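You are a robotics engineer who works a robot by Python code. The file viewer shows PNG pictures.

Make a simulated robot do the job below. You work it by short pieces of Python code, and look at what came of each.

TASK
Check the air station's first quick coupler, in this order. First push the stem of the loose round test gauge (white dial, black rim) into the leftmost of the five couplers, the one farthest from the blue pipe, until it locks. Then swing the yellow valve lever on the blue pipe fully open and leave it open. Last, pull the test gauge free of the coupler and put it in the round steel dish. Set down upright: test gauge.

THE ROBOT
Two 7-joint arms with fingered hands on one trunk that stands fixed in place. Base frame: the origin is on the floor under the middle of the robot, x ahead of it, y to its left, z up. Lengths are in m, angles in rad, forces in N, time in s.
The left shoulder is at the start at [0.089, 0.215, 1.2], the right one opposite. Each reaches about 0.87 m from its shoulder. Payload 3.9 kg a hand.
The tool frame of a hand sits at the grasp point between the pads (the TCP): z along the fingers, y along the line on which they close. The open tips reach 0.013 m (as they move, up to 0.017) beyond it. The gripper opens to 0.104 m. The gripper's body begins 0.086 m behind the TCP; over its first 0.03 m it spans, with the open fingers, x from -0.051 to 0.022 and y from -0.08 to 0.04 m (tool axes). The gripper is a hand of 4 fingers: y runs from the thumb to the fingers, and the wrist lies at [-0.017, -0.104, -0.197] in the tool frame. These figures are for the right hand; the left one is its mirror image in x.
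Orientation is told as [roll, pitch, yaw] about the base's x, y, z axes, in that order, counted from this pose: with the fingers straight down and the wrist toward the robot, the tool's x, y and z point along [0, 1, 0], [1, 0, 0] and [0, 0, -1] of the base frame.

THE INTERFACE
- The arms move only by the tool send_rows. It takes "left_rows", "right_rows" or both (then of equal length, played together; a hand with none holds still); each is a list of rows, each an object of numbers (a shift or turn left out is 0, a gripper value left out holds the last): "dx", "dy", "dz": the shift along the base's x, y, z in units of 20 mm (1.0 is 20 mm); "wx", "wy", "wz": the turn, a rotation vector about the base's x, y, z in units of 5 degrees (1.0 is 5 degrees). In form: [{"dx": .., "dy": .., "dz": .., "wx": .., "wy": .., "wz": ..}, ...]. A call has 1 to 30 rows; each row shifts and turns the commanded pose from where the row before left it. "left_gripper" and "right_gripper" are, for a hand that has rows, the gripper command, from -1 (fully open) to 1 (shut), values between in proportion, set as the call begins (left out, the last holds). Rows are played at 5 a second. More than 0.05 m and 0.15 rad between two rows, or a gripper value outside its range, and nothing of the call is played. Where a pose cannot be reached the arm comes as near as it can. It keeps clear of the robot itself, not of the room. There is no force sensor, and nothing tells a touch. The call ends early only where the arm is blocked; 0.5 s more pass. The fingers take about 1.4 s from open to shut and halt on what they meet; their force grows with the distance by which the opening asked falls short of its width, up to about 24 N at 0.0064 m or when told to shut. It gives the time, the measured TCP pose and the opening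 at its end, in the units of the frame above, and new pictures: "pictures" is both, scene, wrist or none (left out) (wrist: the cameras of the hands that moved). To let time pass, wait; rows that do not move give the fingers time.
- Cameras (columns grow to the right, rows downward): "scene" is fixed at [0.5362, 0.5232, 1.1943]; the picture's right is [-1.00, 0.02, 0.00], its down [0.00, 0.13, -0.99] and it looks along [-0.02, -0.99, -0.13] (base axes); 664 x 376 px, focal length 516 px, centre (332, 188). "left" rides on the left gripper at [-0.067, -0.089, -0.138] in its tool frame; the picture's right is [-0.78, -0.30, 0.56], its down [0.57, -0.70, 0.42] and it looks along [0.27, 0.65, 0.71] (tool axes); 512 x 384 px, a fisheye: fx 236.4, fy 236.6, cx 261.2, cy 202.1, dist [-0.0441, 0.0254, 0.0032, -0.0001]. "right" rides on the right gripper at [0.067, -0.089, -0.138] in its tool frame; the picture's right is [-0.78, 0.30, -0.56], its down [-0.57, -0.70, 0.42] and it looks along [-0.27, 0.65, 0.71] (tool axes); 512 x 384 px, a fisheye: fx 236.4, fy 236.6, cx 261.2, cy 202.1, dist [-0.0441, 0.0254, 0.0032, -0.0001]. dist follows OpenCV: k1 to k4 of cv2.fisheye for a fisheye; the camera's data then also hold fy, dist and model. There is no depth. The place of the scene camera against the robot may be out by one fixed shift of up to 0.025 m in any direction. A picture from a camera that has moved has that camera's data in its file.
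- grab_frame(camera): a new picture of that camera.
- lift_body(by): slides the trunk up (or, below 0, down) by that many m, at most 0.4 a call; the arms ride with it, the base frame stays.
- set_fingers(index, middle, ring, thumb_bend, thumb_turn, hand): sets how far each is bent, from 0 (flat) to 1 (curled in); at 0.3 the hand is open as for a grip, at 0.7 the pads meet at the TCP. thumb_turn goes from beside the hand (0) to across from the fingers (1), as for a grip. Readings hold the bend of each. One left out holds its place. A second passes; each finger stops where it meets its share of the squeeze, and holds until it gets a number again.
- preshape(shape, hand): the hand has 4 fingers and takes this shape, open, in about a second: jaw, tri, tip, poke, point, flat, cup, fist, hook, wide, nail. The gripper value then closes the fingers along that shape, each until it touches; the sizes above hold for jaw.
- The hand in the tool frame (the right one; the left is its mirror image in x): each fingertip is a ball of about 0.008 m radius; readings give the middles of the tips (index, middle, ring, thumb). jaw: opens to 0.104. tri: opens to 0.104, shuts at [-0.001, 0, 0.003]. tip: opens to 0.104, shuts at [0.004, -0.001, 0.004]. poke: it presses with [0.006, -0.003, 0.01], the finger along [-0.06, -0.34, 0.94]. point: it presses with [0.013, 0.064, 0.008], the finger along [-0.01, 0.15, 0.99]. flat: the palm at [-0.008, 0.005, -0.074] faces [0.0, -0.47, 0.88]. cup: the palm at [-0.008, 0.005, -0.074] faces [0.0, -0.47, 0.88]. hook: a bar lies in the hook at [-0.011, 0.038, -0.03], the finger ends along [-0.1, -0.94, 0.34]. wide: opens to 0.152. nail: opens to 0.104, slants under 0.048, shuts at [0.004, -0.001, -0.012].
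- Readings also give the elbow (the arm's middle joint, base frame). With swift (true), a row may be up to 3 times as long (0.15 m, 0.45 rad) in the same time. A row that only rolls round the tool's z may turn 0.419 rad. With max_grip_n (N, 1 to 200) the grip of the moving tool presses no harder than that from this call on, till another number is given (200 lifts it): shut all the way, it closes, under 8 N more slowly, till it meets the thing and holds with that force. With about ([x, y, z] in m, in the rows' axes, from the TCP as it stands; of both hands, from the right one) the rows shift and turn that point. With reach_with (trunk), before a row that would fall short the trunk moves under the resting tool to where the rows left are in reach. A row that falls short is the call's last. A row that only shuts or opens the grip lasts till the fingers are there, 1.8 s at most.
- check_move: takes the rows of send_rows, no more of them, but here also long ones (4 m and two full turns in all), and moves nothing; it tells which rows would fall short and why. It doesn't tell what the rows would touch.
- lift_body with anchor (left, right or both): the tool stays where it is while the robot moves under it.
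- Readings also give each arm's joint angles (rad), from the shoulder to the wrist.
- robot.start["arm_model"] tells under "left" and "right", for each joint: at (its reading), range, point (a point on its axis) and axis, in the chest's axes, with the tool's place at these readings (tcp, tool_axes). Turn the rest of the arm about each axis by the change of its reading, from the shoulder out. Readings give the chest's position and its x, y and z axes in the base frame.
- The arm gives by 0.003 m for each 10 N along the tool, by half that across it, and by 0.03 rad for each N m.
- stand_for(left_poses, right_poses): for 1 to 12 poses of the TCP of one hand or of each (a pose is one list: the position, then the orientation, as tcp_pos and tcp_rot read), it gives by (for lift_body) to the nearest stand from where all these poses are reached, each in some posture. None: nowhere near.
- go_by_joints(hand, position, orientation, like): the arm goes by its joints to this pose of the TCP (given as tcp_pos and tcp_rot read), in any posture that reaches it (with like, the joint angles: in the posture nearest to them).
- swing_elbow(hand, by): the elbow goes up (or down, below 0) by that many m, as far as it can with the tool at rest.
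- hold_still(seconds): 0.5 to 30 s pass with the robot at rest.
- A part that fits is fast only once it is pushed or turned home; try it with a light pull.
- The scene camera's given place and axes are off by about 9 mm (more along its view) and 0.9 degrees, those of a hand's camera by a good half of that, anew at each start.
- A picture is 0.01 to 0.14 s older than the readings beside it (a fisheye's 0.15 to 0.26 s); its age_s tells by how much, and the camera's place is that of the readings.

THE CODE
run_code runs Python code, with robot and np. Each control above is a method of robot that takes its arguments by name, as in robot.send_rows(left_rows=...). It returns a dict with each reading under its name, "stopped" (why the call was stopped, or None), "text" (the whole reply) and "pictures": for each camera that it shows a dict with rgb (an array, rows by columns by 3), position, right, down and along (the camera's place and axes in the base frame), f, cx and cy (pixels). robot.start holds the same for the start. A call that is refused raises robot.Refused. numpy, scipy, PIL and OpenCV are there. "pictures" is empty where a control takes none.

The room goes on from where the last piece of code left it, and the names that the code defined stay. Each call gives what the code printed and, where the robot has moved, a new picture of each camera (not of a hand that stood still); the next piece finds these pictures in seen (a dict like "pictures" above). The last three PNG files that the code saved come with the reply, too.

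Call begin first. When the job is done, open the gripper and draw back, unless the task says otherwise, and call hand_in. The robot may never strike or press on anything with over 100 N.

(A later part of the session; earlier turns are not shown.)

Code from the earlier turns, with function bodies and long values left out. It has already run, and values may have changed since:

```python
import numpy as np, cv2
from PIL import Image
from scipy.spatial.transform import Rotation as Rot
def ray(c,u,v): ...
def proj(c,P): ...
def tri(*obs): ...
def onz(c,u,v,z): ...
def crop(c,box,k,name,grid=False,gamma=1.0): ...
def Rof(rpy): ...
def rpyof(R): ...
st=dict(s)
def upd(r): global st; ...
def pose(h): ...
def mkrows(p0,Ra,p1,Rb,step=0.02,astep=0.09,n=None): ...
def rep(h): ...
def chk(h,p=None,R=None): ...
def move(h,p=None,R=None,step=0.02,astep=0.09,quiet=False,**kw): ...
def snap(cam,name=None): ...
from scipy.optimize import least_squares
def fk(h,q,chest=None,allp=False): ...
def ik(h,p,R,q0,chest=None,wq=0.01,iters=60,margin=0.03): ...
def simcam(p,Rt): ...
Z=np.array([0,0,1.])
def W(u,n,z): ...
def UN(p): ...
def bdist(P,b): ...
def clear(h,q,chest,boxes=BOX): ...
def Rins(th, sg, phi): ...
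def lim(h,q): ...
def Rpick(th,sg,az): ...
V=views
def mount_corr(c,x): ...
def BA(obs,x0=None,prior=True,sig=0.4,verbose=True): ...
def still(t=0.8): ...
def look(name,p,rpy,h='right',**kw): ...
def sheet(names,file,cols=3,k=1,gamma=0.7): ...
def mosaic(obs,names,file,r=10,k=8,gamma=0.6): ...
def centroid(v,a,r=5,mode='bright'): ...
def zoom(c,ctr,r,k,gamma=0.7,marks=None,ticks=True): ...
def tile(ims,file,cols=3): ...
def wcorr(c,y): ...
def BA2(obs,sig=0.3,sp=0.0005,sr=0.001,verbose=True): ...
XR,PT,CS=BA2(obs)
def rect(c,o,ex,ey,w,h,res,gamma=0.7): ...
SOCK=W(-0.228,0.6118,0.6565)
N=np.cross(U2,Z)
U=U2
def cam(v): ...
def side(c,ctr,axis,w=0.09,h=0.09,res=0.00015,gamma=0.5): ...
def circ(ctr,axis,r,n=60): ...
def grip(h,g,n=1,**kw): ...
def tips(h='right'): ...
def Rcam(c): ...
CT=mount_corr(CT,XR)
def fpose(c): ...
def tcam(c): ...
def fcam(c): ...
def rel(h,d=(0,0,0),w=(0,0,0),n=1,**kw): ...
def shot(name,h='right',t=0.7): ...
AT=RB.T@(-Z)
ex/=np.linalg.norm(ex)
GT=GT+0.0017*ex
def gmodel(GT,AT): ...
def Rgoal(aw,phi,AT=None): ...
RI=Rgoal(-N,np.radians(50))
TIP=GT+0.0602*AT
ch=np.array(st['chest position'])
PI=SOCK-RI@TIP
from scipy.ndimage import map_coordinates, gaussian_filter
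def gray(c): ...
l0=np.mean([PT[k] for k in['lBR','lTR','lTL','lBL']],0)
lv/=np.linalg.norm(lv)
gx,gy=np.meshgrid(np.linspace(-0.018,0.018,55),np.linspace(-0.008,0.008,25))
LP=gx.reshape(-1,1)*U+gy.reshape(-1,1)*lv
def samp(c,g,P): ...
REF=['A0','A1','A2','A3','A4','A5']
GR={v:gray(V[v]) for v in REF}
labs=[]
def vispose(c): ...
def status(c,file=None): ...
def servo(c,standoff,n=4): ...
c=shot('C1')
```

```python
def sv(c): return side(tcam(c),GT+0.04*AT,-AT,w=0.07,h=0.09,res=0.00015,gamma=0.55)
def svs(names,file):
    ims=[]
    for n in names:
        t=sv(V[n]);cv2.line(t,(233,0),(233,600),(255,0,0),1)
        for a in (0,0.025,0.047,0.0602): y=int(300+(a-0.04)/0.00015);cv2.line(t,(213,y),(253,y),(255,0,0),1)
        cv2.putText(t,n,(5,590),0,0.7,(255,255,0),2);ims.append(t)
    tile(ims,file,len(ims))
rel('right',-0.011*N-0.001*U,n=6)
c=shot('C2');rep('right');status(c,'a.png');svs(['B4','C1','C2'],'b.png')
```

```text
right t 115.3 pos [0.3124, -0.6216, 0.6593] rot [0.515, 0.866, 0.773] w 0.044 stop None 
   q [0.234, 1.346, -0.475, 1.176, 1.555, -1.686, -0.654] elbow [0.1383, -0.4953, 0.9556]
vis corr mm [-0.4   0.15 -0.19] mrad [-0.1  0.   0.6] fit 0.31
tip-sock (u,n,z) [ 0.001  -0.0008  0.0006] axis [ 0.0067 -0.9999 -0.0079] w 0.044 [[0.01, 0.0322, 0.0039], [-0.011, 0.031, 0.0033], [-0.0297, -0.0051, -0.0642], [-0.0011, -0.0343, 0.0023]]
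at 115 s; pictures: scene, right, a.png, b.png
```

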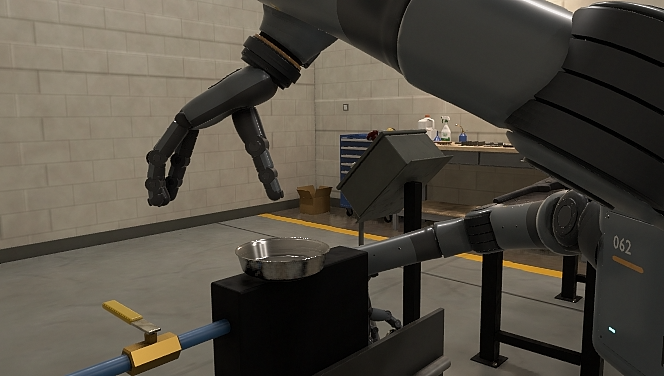

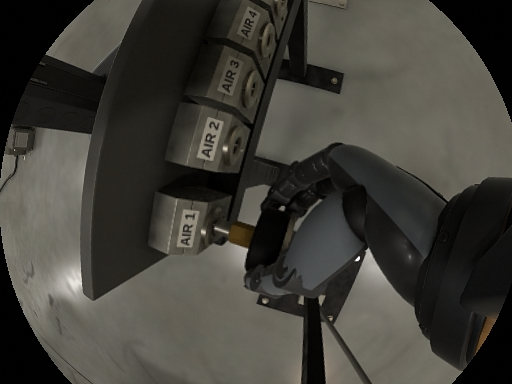

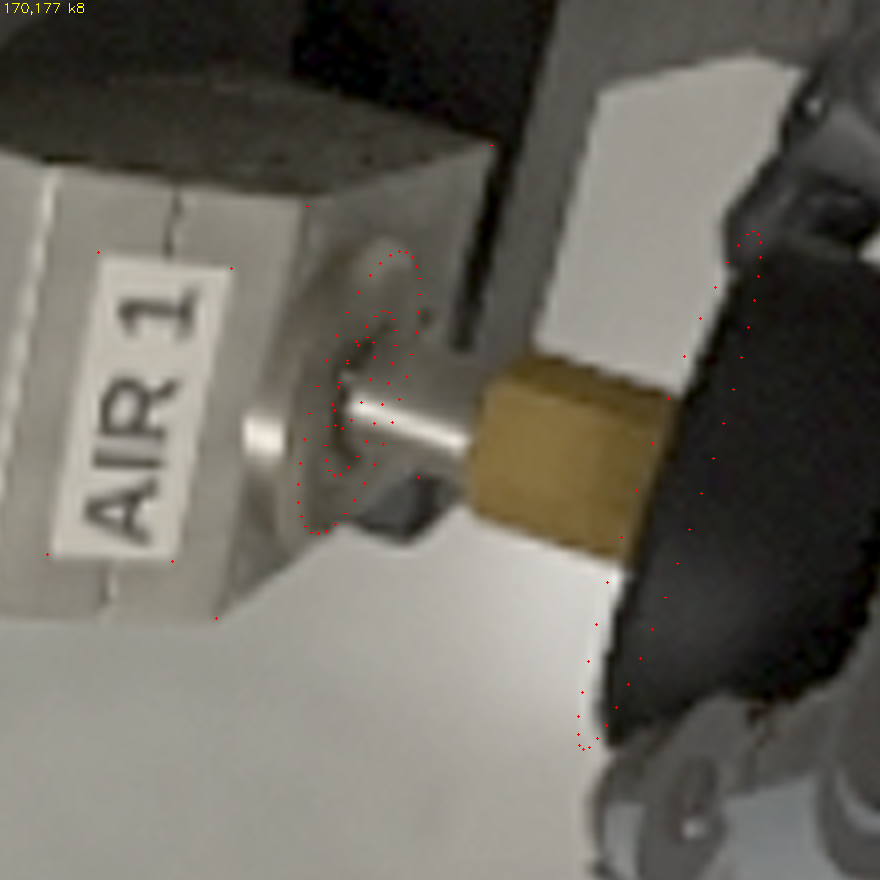

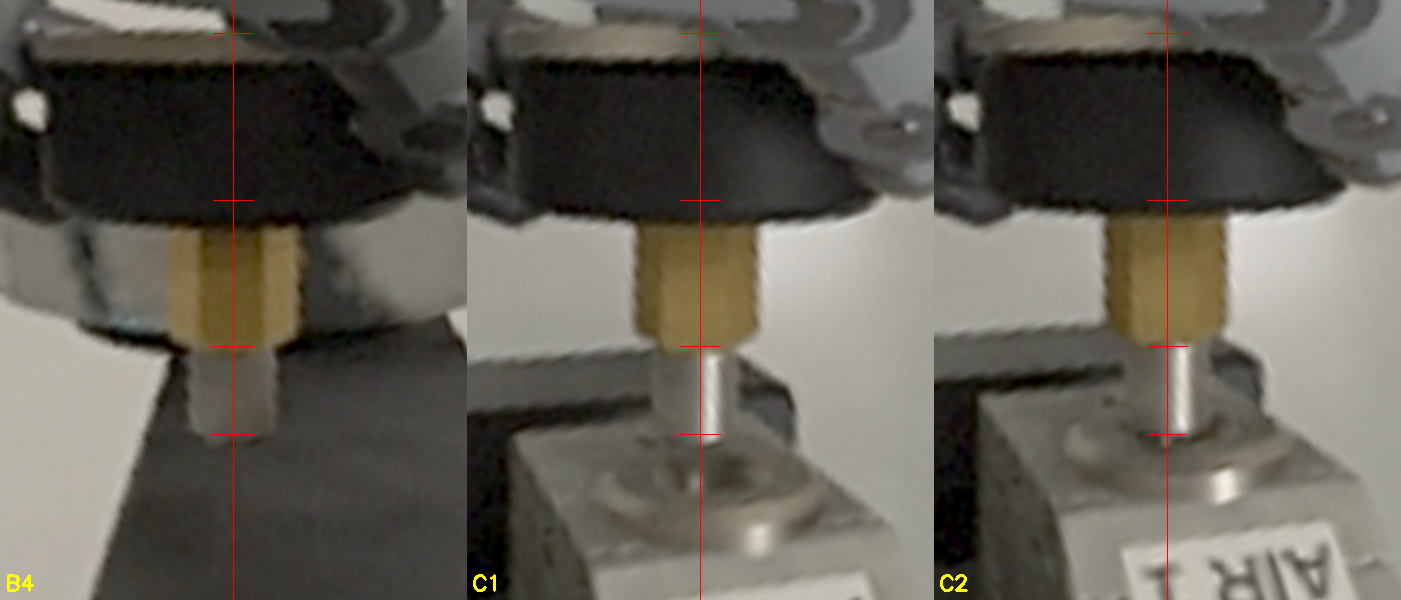

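```python
def camof(c):
    p,Rt=c['vis'];d=tcam(c);d['position']=p+Rt@CT['position']
    for k in('right','down','along'):d[k]=Rt@CT[k]
    return d
rel('right',0.008*N,n=4)
c=shot('C3');rep('right');status(c);svs(['C1','C2','C3'],'b.png')
ims=[]
for v in['C0','C2','C3']:
    t=rect(camof(V[v]),SOCK,U,-Z,0.06,0.06,0.000125,0.6)
    for rr in (0.0062,0.009,0.0155): cv2.circle(t,(240,240),int(rr/0.000125),(255,0,0),1)
    ims.append(t)
tile(ims,'a.png')
tile([zoom(V[v],(218,228),25,20,0.6) for v in['C2','C3']],'c.png',2)
print('cam rel socket',UN(camof(V['C2'])['position']-SOCK),'ex',UN(V['C2']['vis'][1]@ex))
```

```text
right t 117.0 pos [0.3155, -0.6251, 0.6582] rot [0.527, 0.868, 0.784] w 0.0441 stop None 
   q [0.272, 1.321, -0.492, 1.124, 1.536, -1.702, -0.681] elbow [0.1445, -0.4946, 0.9519]
vis corr mm [-0.11 -0.55  0.21] mrad [-0.   0.4  0.9] fit 0.29
tip-sock (u,n,z) [-0.0004  0.0034  0.0002] axis [ 0.0045 -1.      0.0008] w 0.0441 [[0.01, 0.0322, 0.0039], [-0.011, 0.031, 0.0033], [-0.0297, -0.0051, -0.0642], [0.0001, -0.0347, 0.0033]]
cam rel socket [0.0592 0.055  0.1811] ex [-0.9536 -0.0088  0.3009]
at 117 s; pictures: scene, right, b.png, a.png, c.png
```

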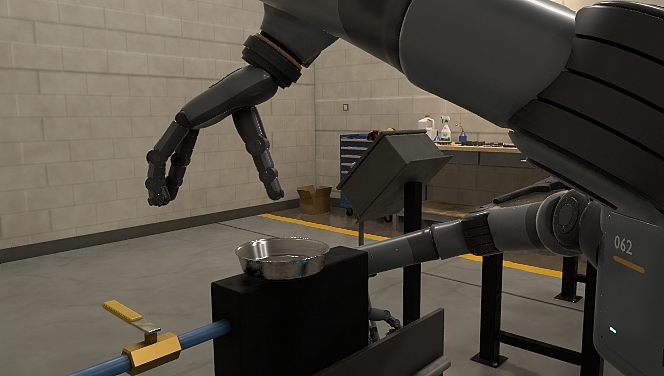

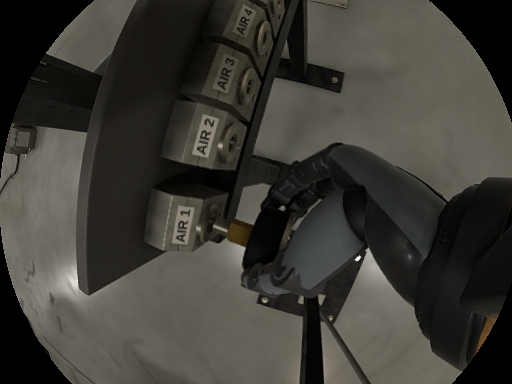

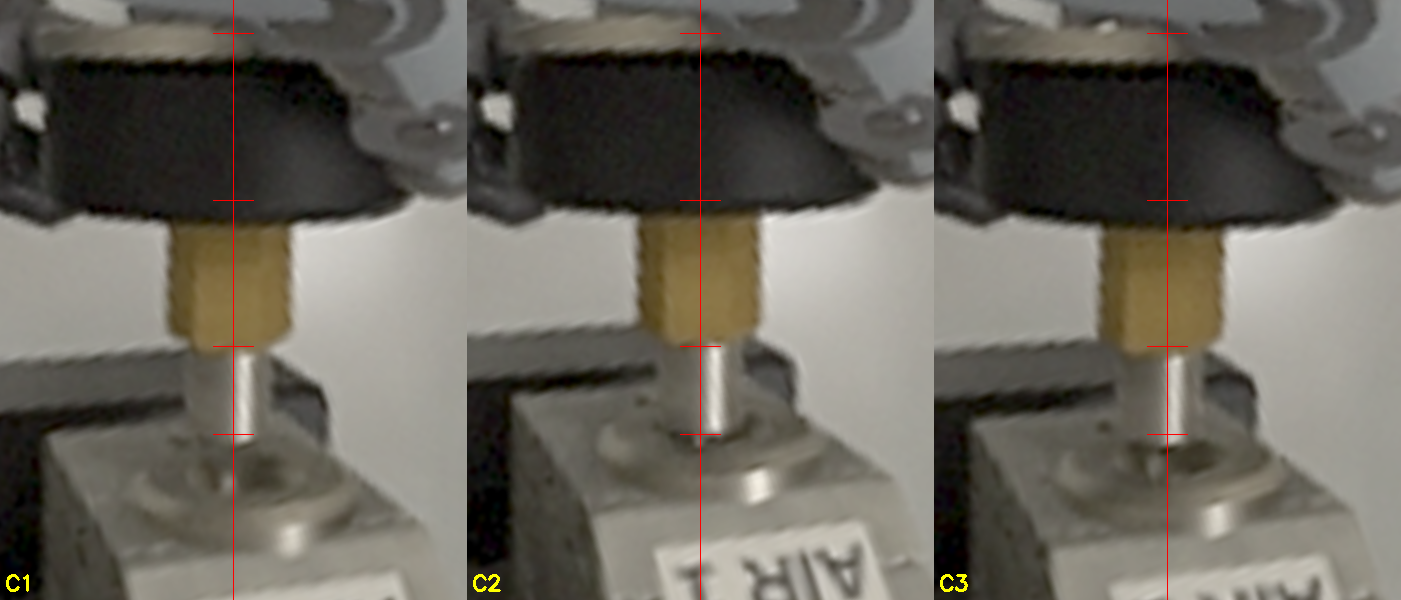

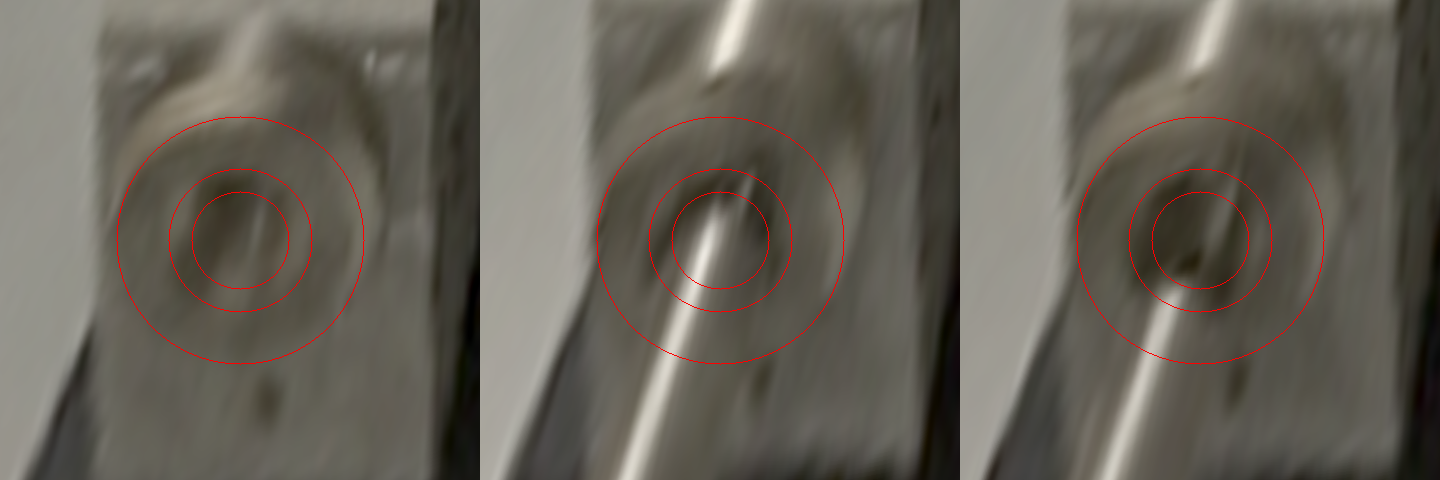

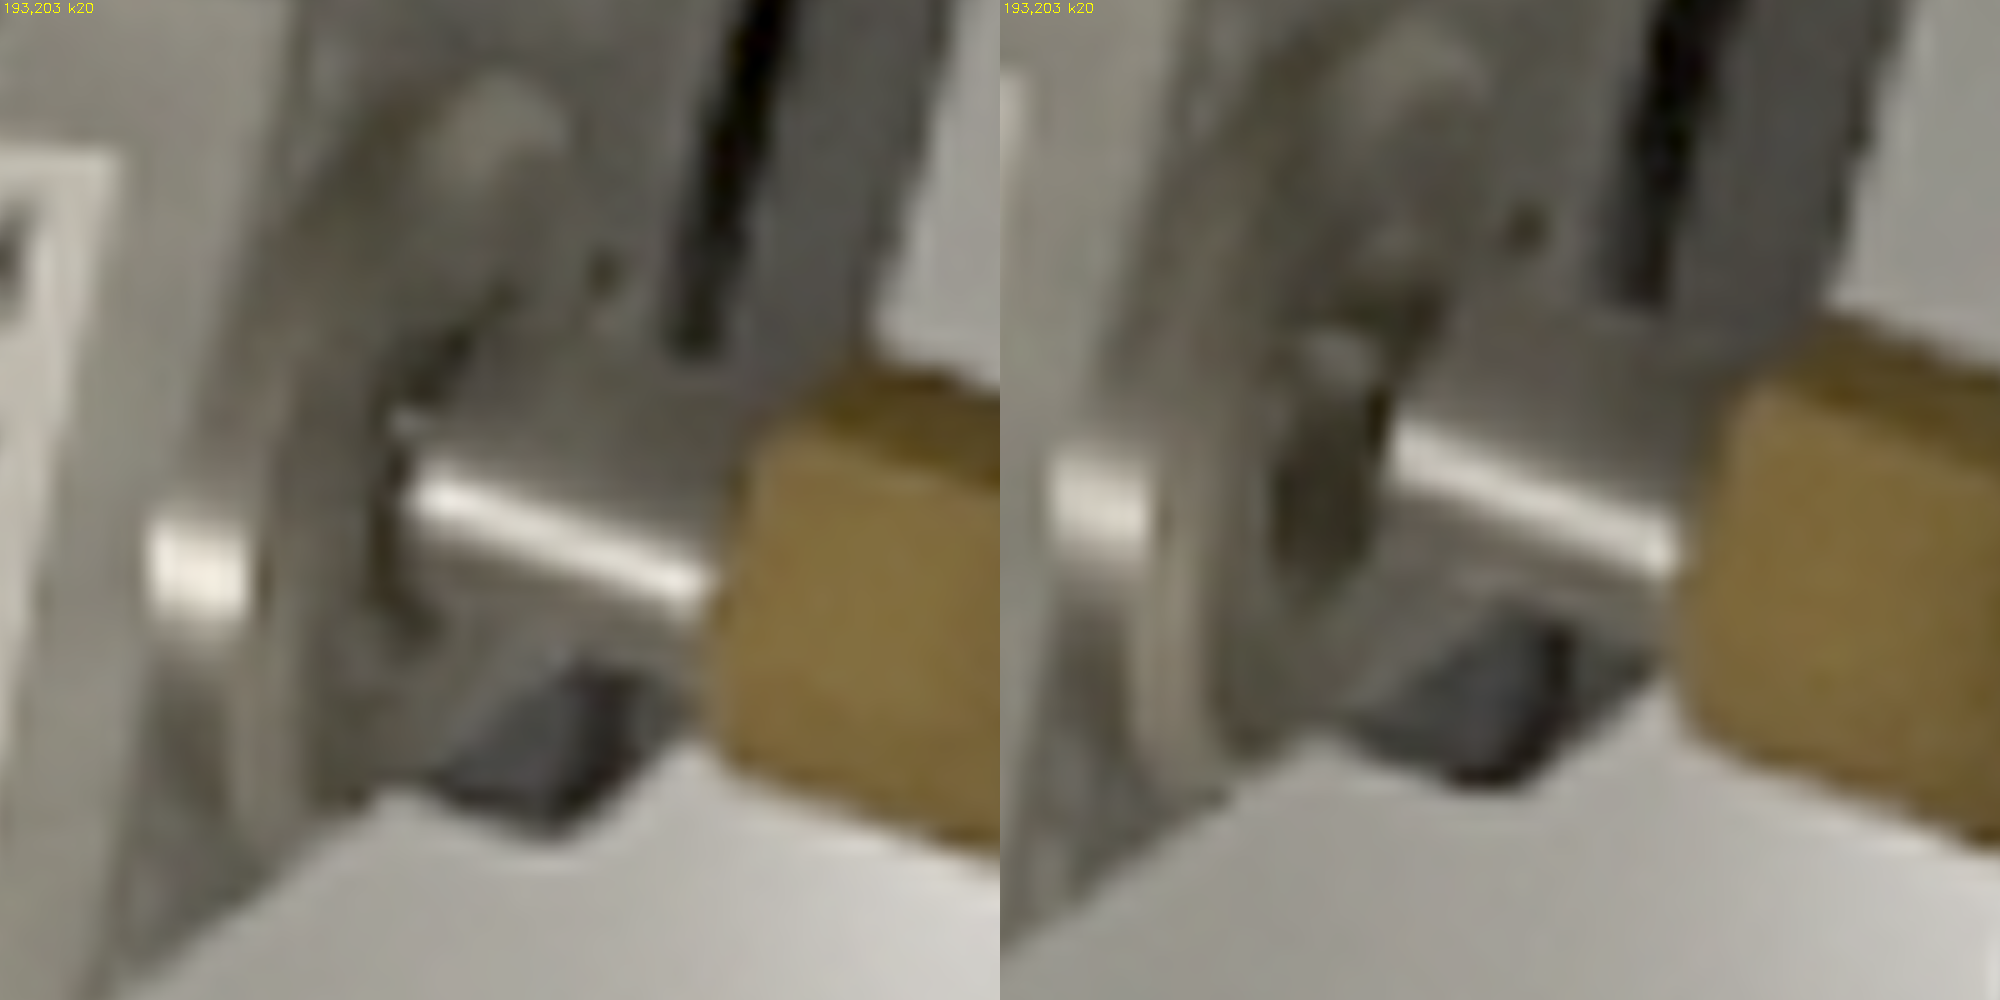

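```python
rel('right',0.003*N+0.003*Z,n=2)
c=shot('C4');status(c)
rel('right',-0.010*N,n=6)
c=shot('C5');rep('right');status(c,'a.png');svs(['C2','C4','C5'],'b.png')
```

```text
vis corr mm [-0.25  0.47 -0.19] mrad [-0.1  0.   0.3] fit 0.29
tip-sock (u,n,z) [-0.0008  0.0065  0.0028] axis [ 0.0052 -1.      0.0002] w 0.0441 [[0.01, 0.0322, 0.0039], [-0.011, 0.031, 0.0033], [-0.0297, -0.0051, -0.0642], [0.0003, -0.0343, 0.0028]]
right t 120.7 pos [0.3123, -0.6218, 0.6616] rot [0.522, 0.866, 0.78] w 0.0443 stop None 
   q [0.239, 1.344, -0.473, 1.171, 1.553, -1.695, -0.658] elbow [0.138, -0.4997, 0.9541]
vis corr mm [-0.13 -0.15 -0.33] mrad [-0.2 -0.2  0.2] fit 0.31
tip-sock (u,n,z) [ 0.0004 -0.0006  0.0032] axis [ 0.0053 -1.     -0.0026] w 0.0443 [[0.01, 0.0322, 0.0039], [-0.011, 0.031, 0.0033], [-0.0297, -0.0051, -0.0642], [-0.0011, -0.0343, 0.0032]]
at 121 s; pictures: scene, right, a.png, b.png
```

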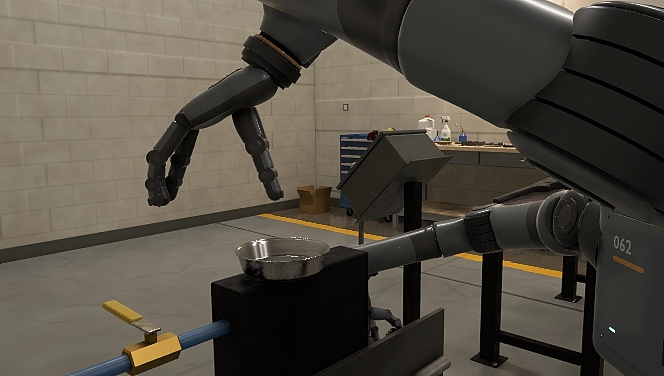

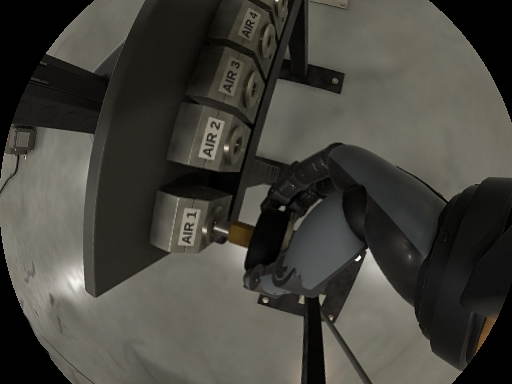

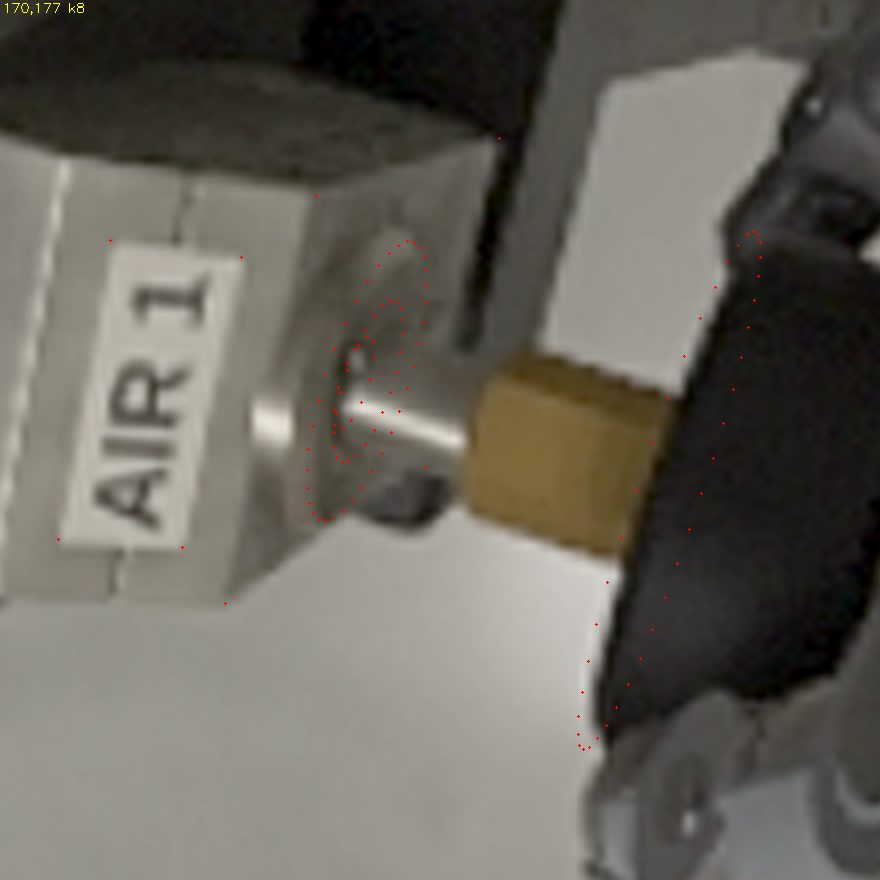

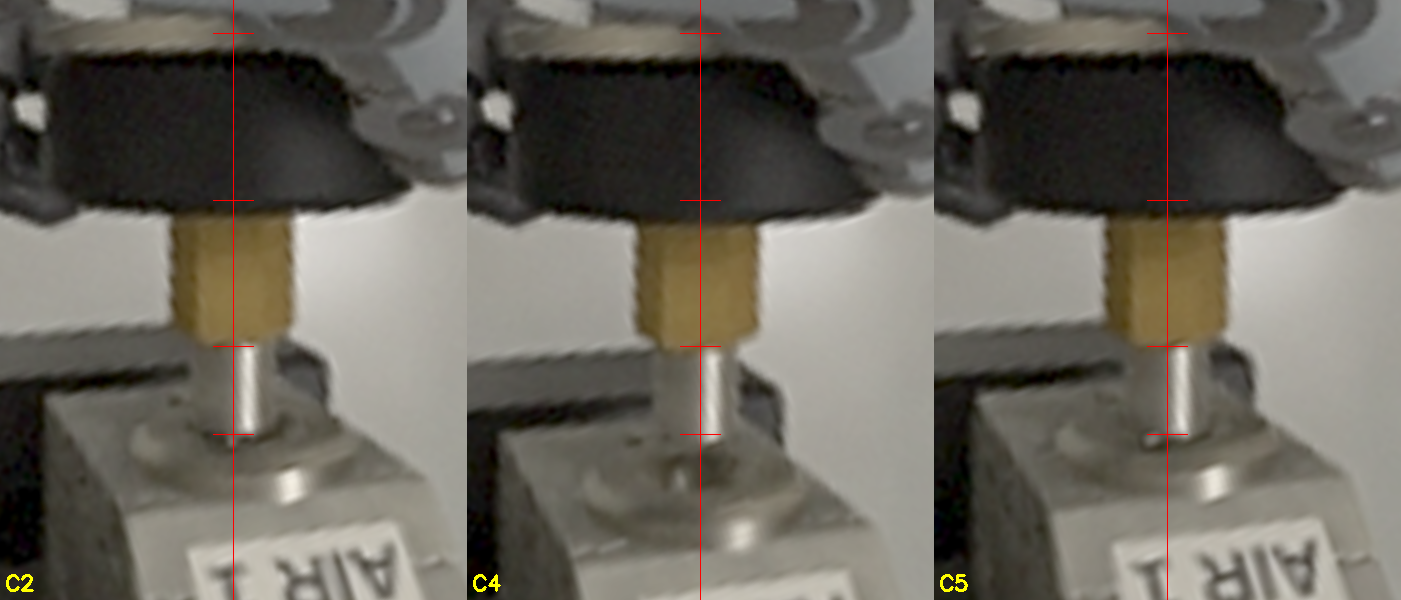

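```python
rel('right',0.012*N,n=4)
rel('right',0.022*N-0.02*U,n=4)
cs=[shot('C6')]
for i in range(5): cs.append(shot('tmp',t=0.5))
c=dict(cs[0]);c['rgb']=np.mean([x['rgb'] for x in cs],0);V['C6a']=c
svs(['B3','B4','C6a'],'b.png')
ims=[]
for v in['C2','C5']:
    t=rect(camof(V[v]),SOCK,U,-Z,0.06,0.06,0.000125,0.6)
    for rr in (0.0062,0.009,0.0155): cv2.circle(t,(240,240),int(rr/0.000125),(255,0,0),1)
    ims.append(t)
tile(ims,'a.png',2)
tile([zoom(V[v],(222,228),20,20,0.6) for v in['C6a','C5']],'c.png',2)
```

```text
at 127 s; pictures: scene, right, b.png, a.png, c.png
```

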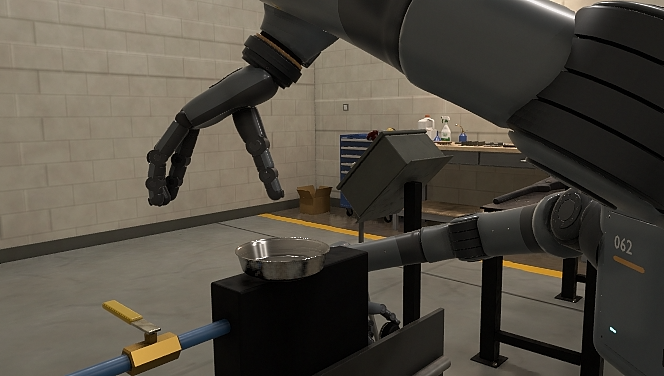

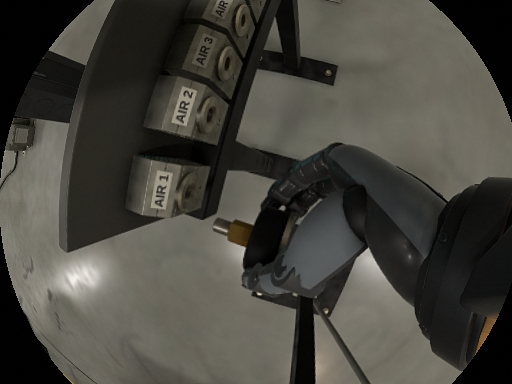

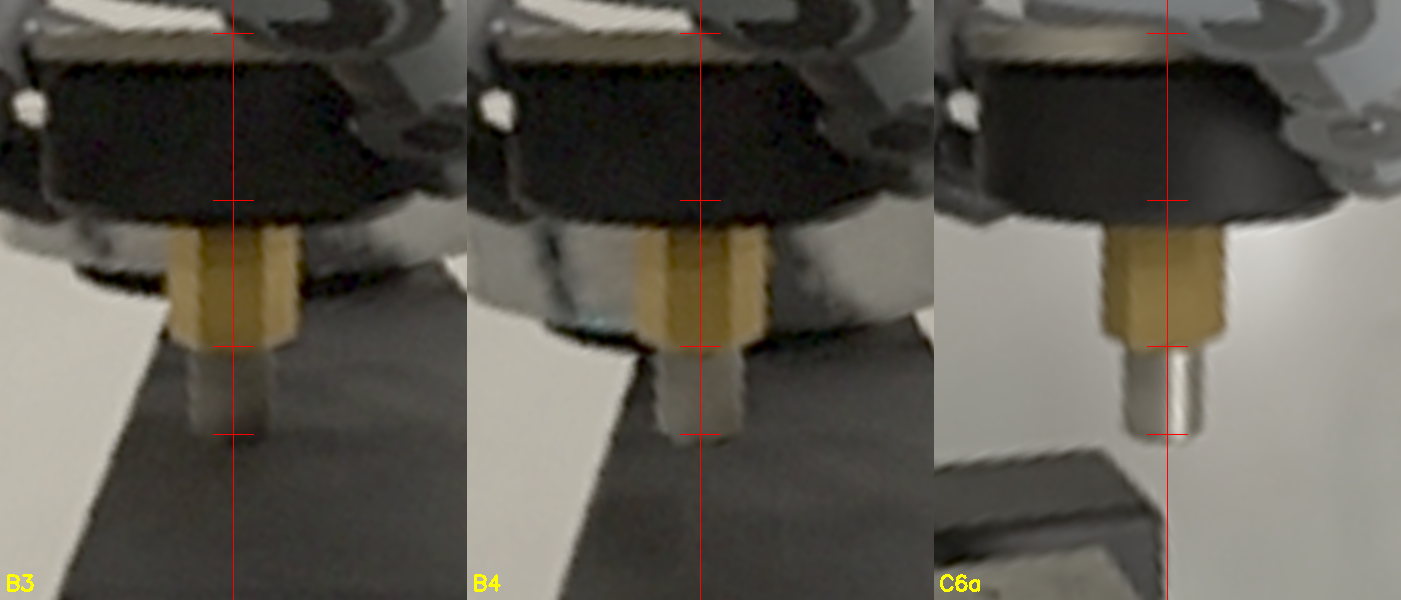

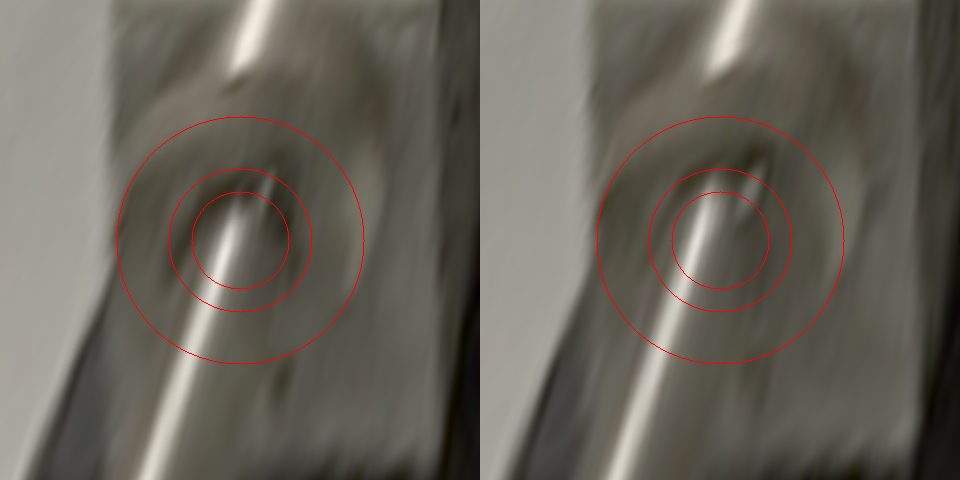

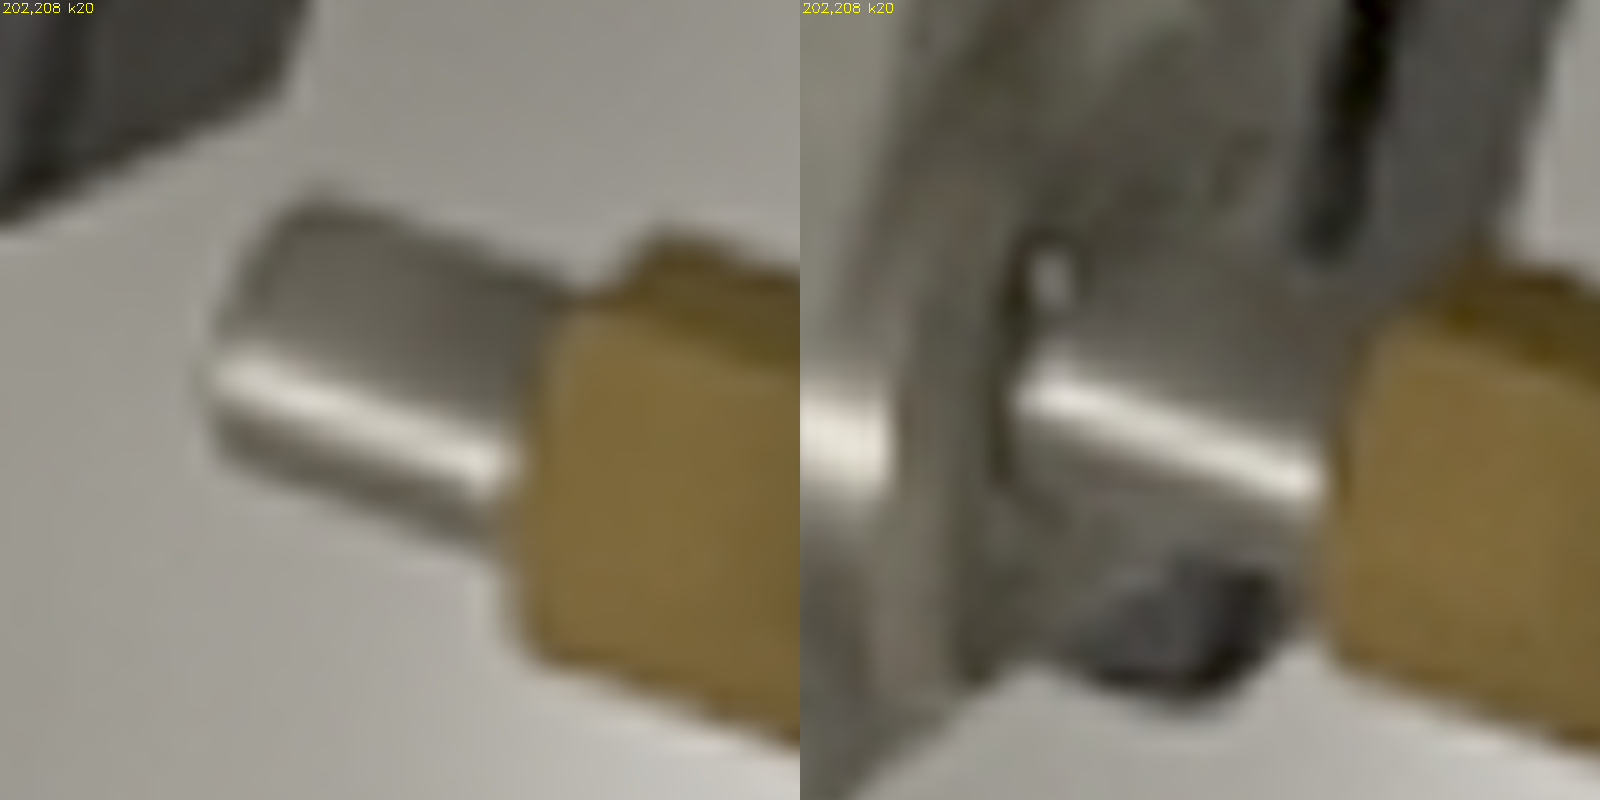

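```python
def inhand(c):
    t=side(tcam(c),GT+0.04*AT,-AT,w=0.07,h=0.09,res=0.00015,gamma=1.0).astype(float)
    Y=t[...,0]-t[...,2];Y/=(t.mean(2)+25)
    def edge(pr,i0,i1):
        seg=pr[i0:i1];lo,hi=seg[:8].mean(),seg[-8:].mean();return i0+np.sum(np.clip((hi-seg)/(hi-lo),0,1))
    pr=Y[250:315].mean(0);x=(edge(pr,140,205)+edge(pr,262,325))/2
    pc=Y[:,int(x)-22:int(x)+22].mean(1);y=edge(pc,315,385)
    return (x-233.3)*0.00015,(y-351)*0.00015
for n in['B4','C1','C2','C3','C4','C5','C6','C6a']:print(n,np.round(np.array(inhand(V[n]))*1000,2))
import io,contextlib
def est(c,show=True):
    with contextlib.redirect_stdout(io.StringIO()): fc,p,Rt=vispose(c)
    c['vis']=(p,Rt);dx,da=inhand(c);tp=p+Rt@(TIP+dx*ex+da*AT);c['tip']=tp
    if show: print('tip-sock mm',(UN(tp-SOCK)*1000).round(1),'in-hand',round(dx*1000,1),round(da*1000,1),'axis',UN(Rt@AT)[[0,2]].round(3),'thumb',c['tips'][3])
    return tp
for n in['C1','C2','C3','C4','C5','C6']:print(n,end=' ');est(V[n])
def goto_tip(c,tgt,n=4):
    p,Rt=c['vis'];w=Rot.from_matrix(RI@Rt.T).as_rotvec()
    off=Rot.from_rotvec(w).apply(c['tip']-p)
    rel('right',SOCK+W(*tgt)-off-p,w,n=n)
goto_tip(V['C6'],(0.0,0.012,0.0),6);c=shot('C7');est(c)
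goto_tip(c,(0.0,0.004,0.0),3);c=shot('C8');est(c)
rel('right',-0.006*N,n=4);c=shot('C9');est(c)
svs(['C7','C8','C9'],'b.png')
```

```text
B4 [0.48 0.14]
C1 [-0.39  0.13]
C2 [-0.08 -1.08]
C3 [-0.59  0.35]
C4 [-0.36 -0.11]
C5 [-0.08 -0.71]
C6 [-0.39 -0.11]
C6a [-0.38 -0.1 ]
C1 tip-sock mm [ 1.1  5.8 -0.3] in-hand -0.4 0.1 axis [ 0.005 -0.   ] thumb [ 0.0004 -0.0337  0.0028]
C2 tip-sock mm [1.1 0.3 0.5] in-hand -0.1 -1.1 axis [ 0.007 -0.008] thumb [-0.0011 -0.0343  0.0023]
C3 tip-sock mm [0.2 3.  0.1] in-hand -0.6 0.4 axis [0.005 0.001] thumb [ 0.0001 -0.0347  0.0033]
C4 tip-sock mm [-0.4  6.6  2.7] in-hand -0.4 -0.1 axis [0.005 0.   ] thumb [ 0.0003 -0.0343  0.0028]
C5 tip-sock mm [0.4 0.1 3.2] in-hand -0.1 -0.7 axis [ 0.005 -0.003] thumb [-0.0011 -0.0343  0.0032]
C6 tip-sock mm [-19.9  30.2   3.1] in-hand -0.4 -0.1 axis [ 0.005 -0.006] thumb [-0.0001 -0.0329  0.0032]
tip-sock mm [-0.3 12.1 -0.1] in-hand -0.5 -0.1 axis [-0.004  0.001] thumb [-0.0003 -0.0331  0.0037]
tip-sock mm [ 0.3  3.9 -0.2] in-hand -0.5 0.0 axis [0.002 0.002] thumb [-0.0004 -0.0327  0.0036]
tip-sock mm [-0.3  0.1 -0.4] in-hand -0.2 -0.5 axis [ 0.002 -0.001] thumb [-0.0007 -0.0343  0.0026]
at 133 s; pictures: scene, right, b.png
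```

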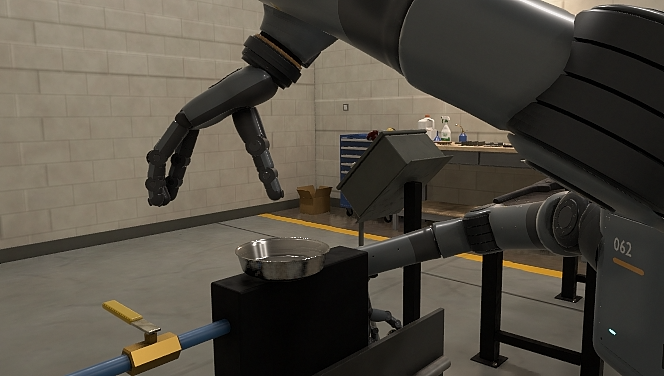

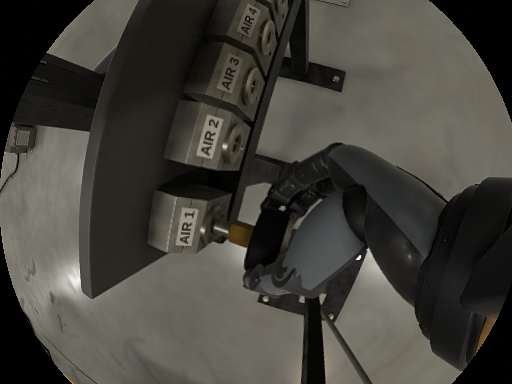

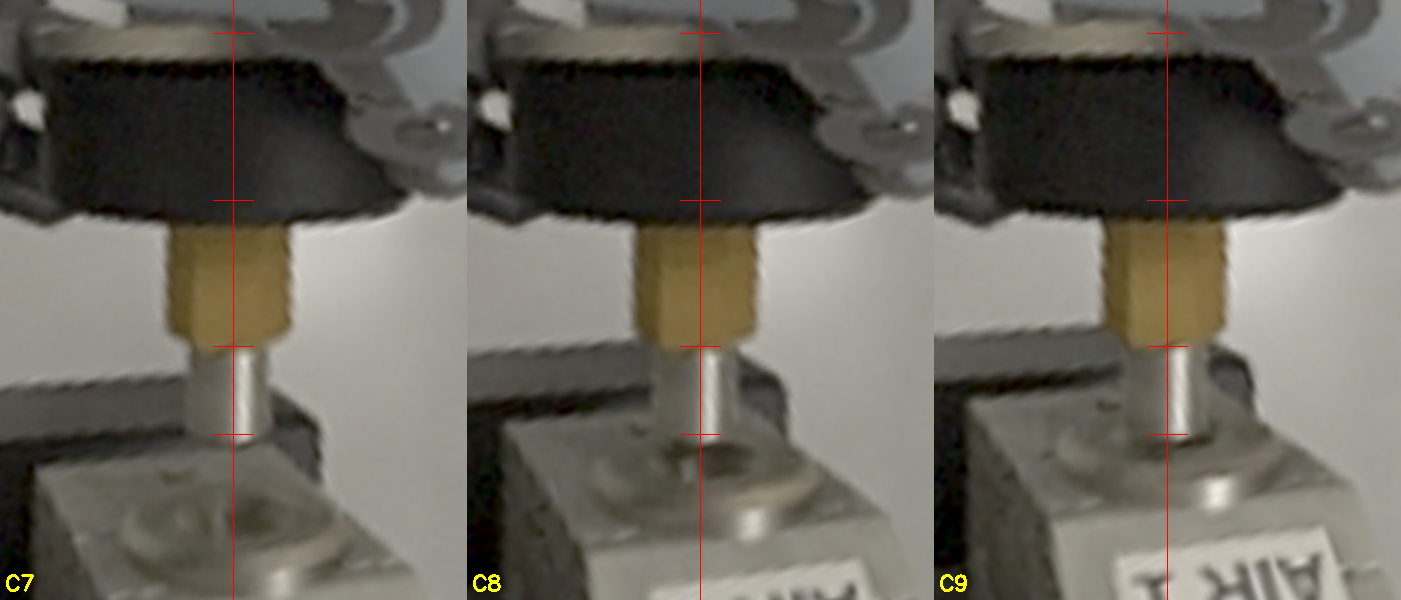

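```python
for i in range(6):
    rel('right',0.0008*Z+0.00015*U,n=2);c=shot(f'D{i}',t=0.5);tp=est(c)
    if UN(tp-SOCK)[1]<-0.001:break
svs([f'D{j}' for j in range(max(0,i-3),i+1)],'b.png')
```

```text
tip-sock mm [-0.4  0.1  0.5] in-hand -0.4 -0.3 axis [ 0.002 -0.002] thumb [-0.0001 -0.0334  0.0033]
tip-sock mm [ 0.  -0.1  1.1] in-hand -0.1 -0.2 axis [ 0.002 -0.002] thumb [ 0.0005 -0.0341  0.0032]
tip-sock mm [ 0.1 -2.4  1.4] in-hand -0.1 -0.3 axis [0.001 0.002] thumb [ 0.0005 -0.0341  0.0032]
at 137 s; pictures: scene, b.png
```

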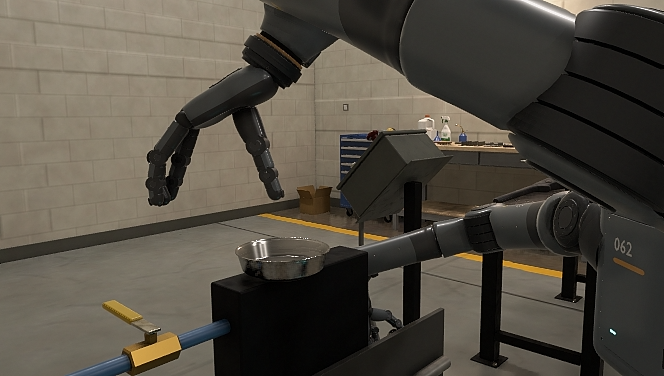

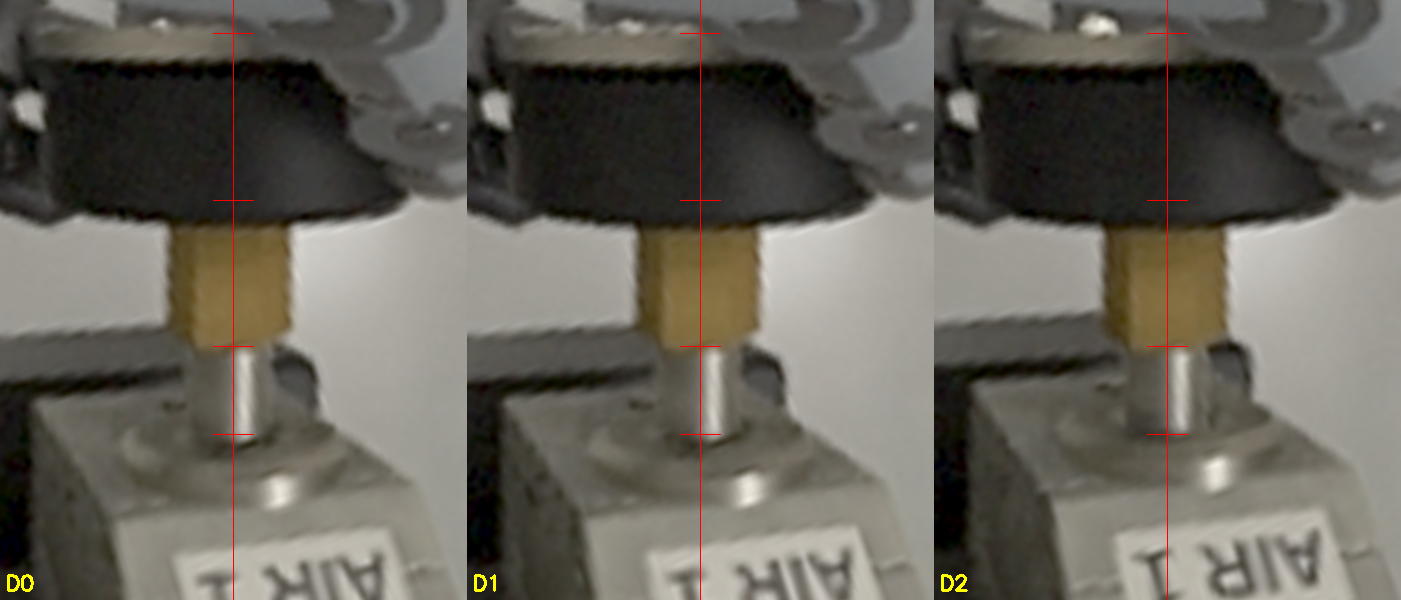

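```python
cmdn=-2.4
for i in range(4):
    rel('right',-0.003*N,n=3);cmdn-=3;c=shot(f'E{i}',t=0.5);print(cmdn,end=' ');tp=est(c)
    if UN(tp-SOCK)[1]*1000-cmdn>4:break
svs([f'E{j}' for j in range(max(0,i-3),i+1)],'b.png');rep('right')
```

```text
-5.4 tip-sock mm [-0.3 -5.2  2.2] in-hand -0.3 -0.1 axis [0.001 0.001] thumb [ 0.0001 -0.033   0.003 ]
-8.4 tip-sock mm [-0.  -7.7  2.1] in-hand -0.1 -0.1 axis [ 0.001 -0.   ] thumb [-0.0002 -0.034   0.003 ]
-11.4 tip-sock mm [ -0.1 -11.1   2. ] in-hand -0.0 -0.4 axis [ 0.001 -0.001] thumb [-0.0002 -0.034   0.003 ]
-14.4 tip-sock mm [ -0.4 -14.5   2.2] in-hand 0.1 0.6 axis [ 0.001 -0.001] thumb [-0.0002 -0.034   0.003 ]
right t 143.4 pos [0.3027, -0.6119, 0.6598] rot [0.526, 0.876, 0.787] w 0.0438 stop None 
   q [0.183, 1.396, -0.476, 1.26, 1.602, -1.665, -0.618] elbow [0.129, -0.504, 0.9658]
at 143 s; pictures: scene, right, b.png
```

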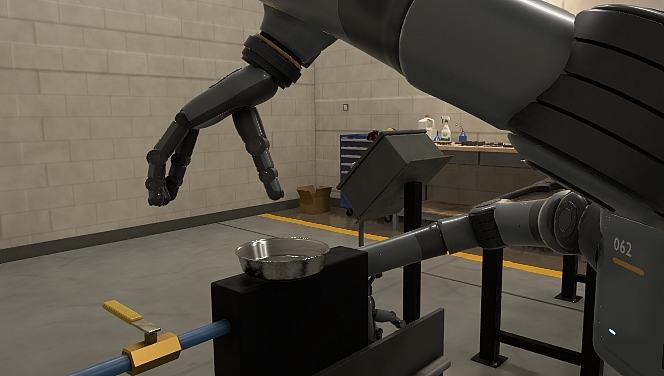

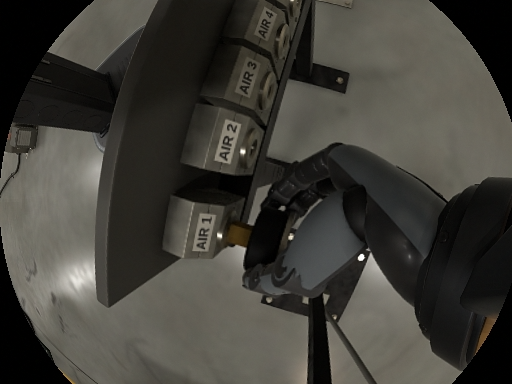

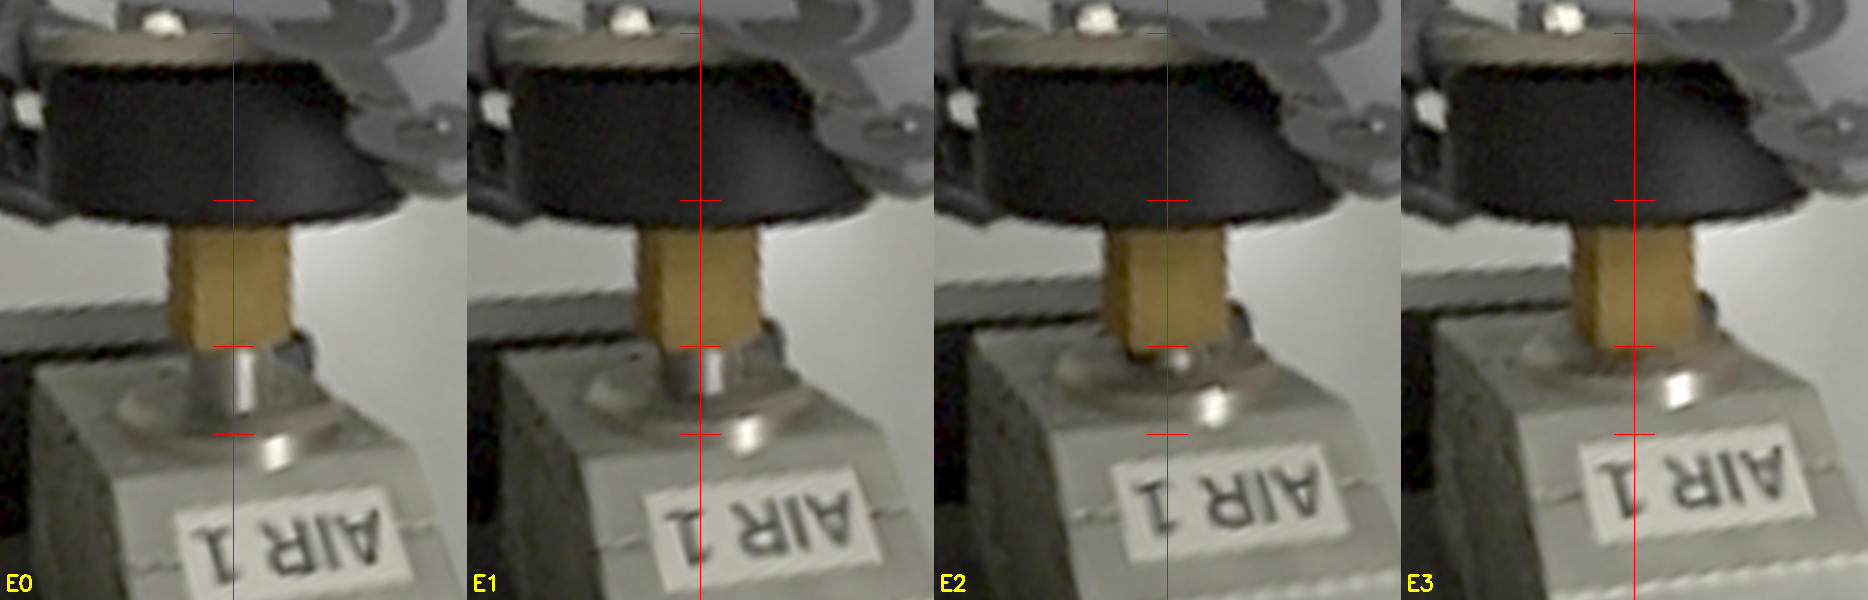

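```python
def est2(c,lab=''):
    with contextlib.redirect_stdout(io.StringIO()): fc,p,Rt=vispose(c)
    c['vis']=(p,Rt)
    t=side(tcam(c),GT+0.04*AT,-AT,w=0.07,h=0.09,res=0.00015,gamma=1.0).astype(float)
    Y=(t[...,0]-t[...,2])[:,215:255].mean(1);seg=Y[195:255];lo,hi=seg[:8].mean(),seg[-8:].mean()
    y=195+np.sum(np.clip((hi-seg)/(hi-lo),0,1))
    print(lab,'hand (nominal tip) mm',(UN(p+Rt@TIP-SOCK)*1000).round(1),'case back edge mm',round((y-226)*0.15,2),'thumb',c['tips'][3])
est2(V['E2'],'E2');est2(V['E3'],'E3')
rel('right',-0.003*N,n=3);c=shot('E4',t=0.6);est2(c,'+3 push')
rel('right',-0.0015*N,n=2);c=shot('E5',t=0.6);est2(c,'+4.5 push')
rel('right',0.0045*N,n=3);c=shot('E6',t=0.6);est2(c,'neutral')
svs(['E3','E4','E5','E6'],'b.png')
```

```text
E2 hand (nominal tip) mm [ -0.1 -11.5   2. ] case back edge mm 1.02 thumb [-0.0002 -0.034   0.003 ]
E3 hand (nominal tip) mm [ -0.2 -13.9   2.2] case back edge mm 0.79 thumb [-0.0002 -0.034   0.003 ]
+3 push hand (nominal tip) mm [ -0.8 -14.1   0.9] case back edge mm -0.61 thumb [-0.0005 -0.0342  0.0033]
+4.5 push hand (nominal tip) mm [ -0.8 -14.4   0.9] case back edge mm -0.94 thumb [-0.0005 -0.0342  0.0033]
neutral hand (nominal tip) mm [ -1.3 -13.1   1.1] case back edge mm 0.32 thumb [ 0.0002 -0.0343  0.003 ]
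at 148 s; pictures: scene, b.png
```

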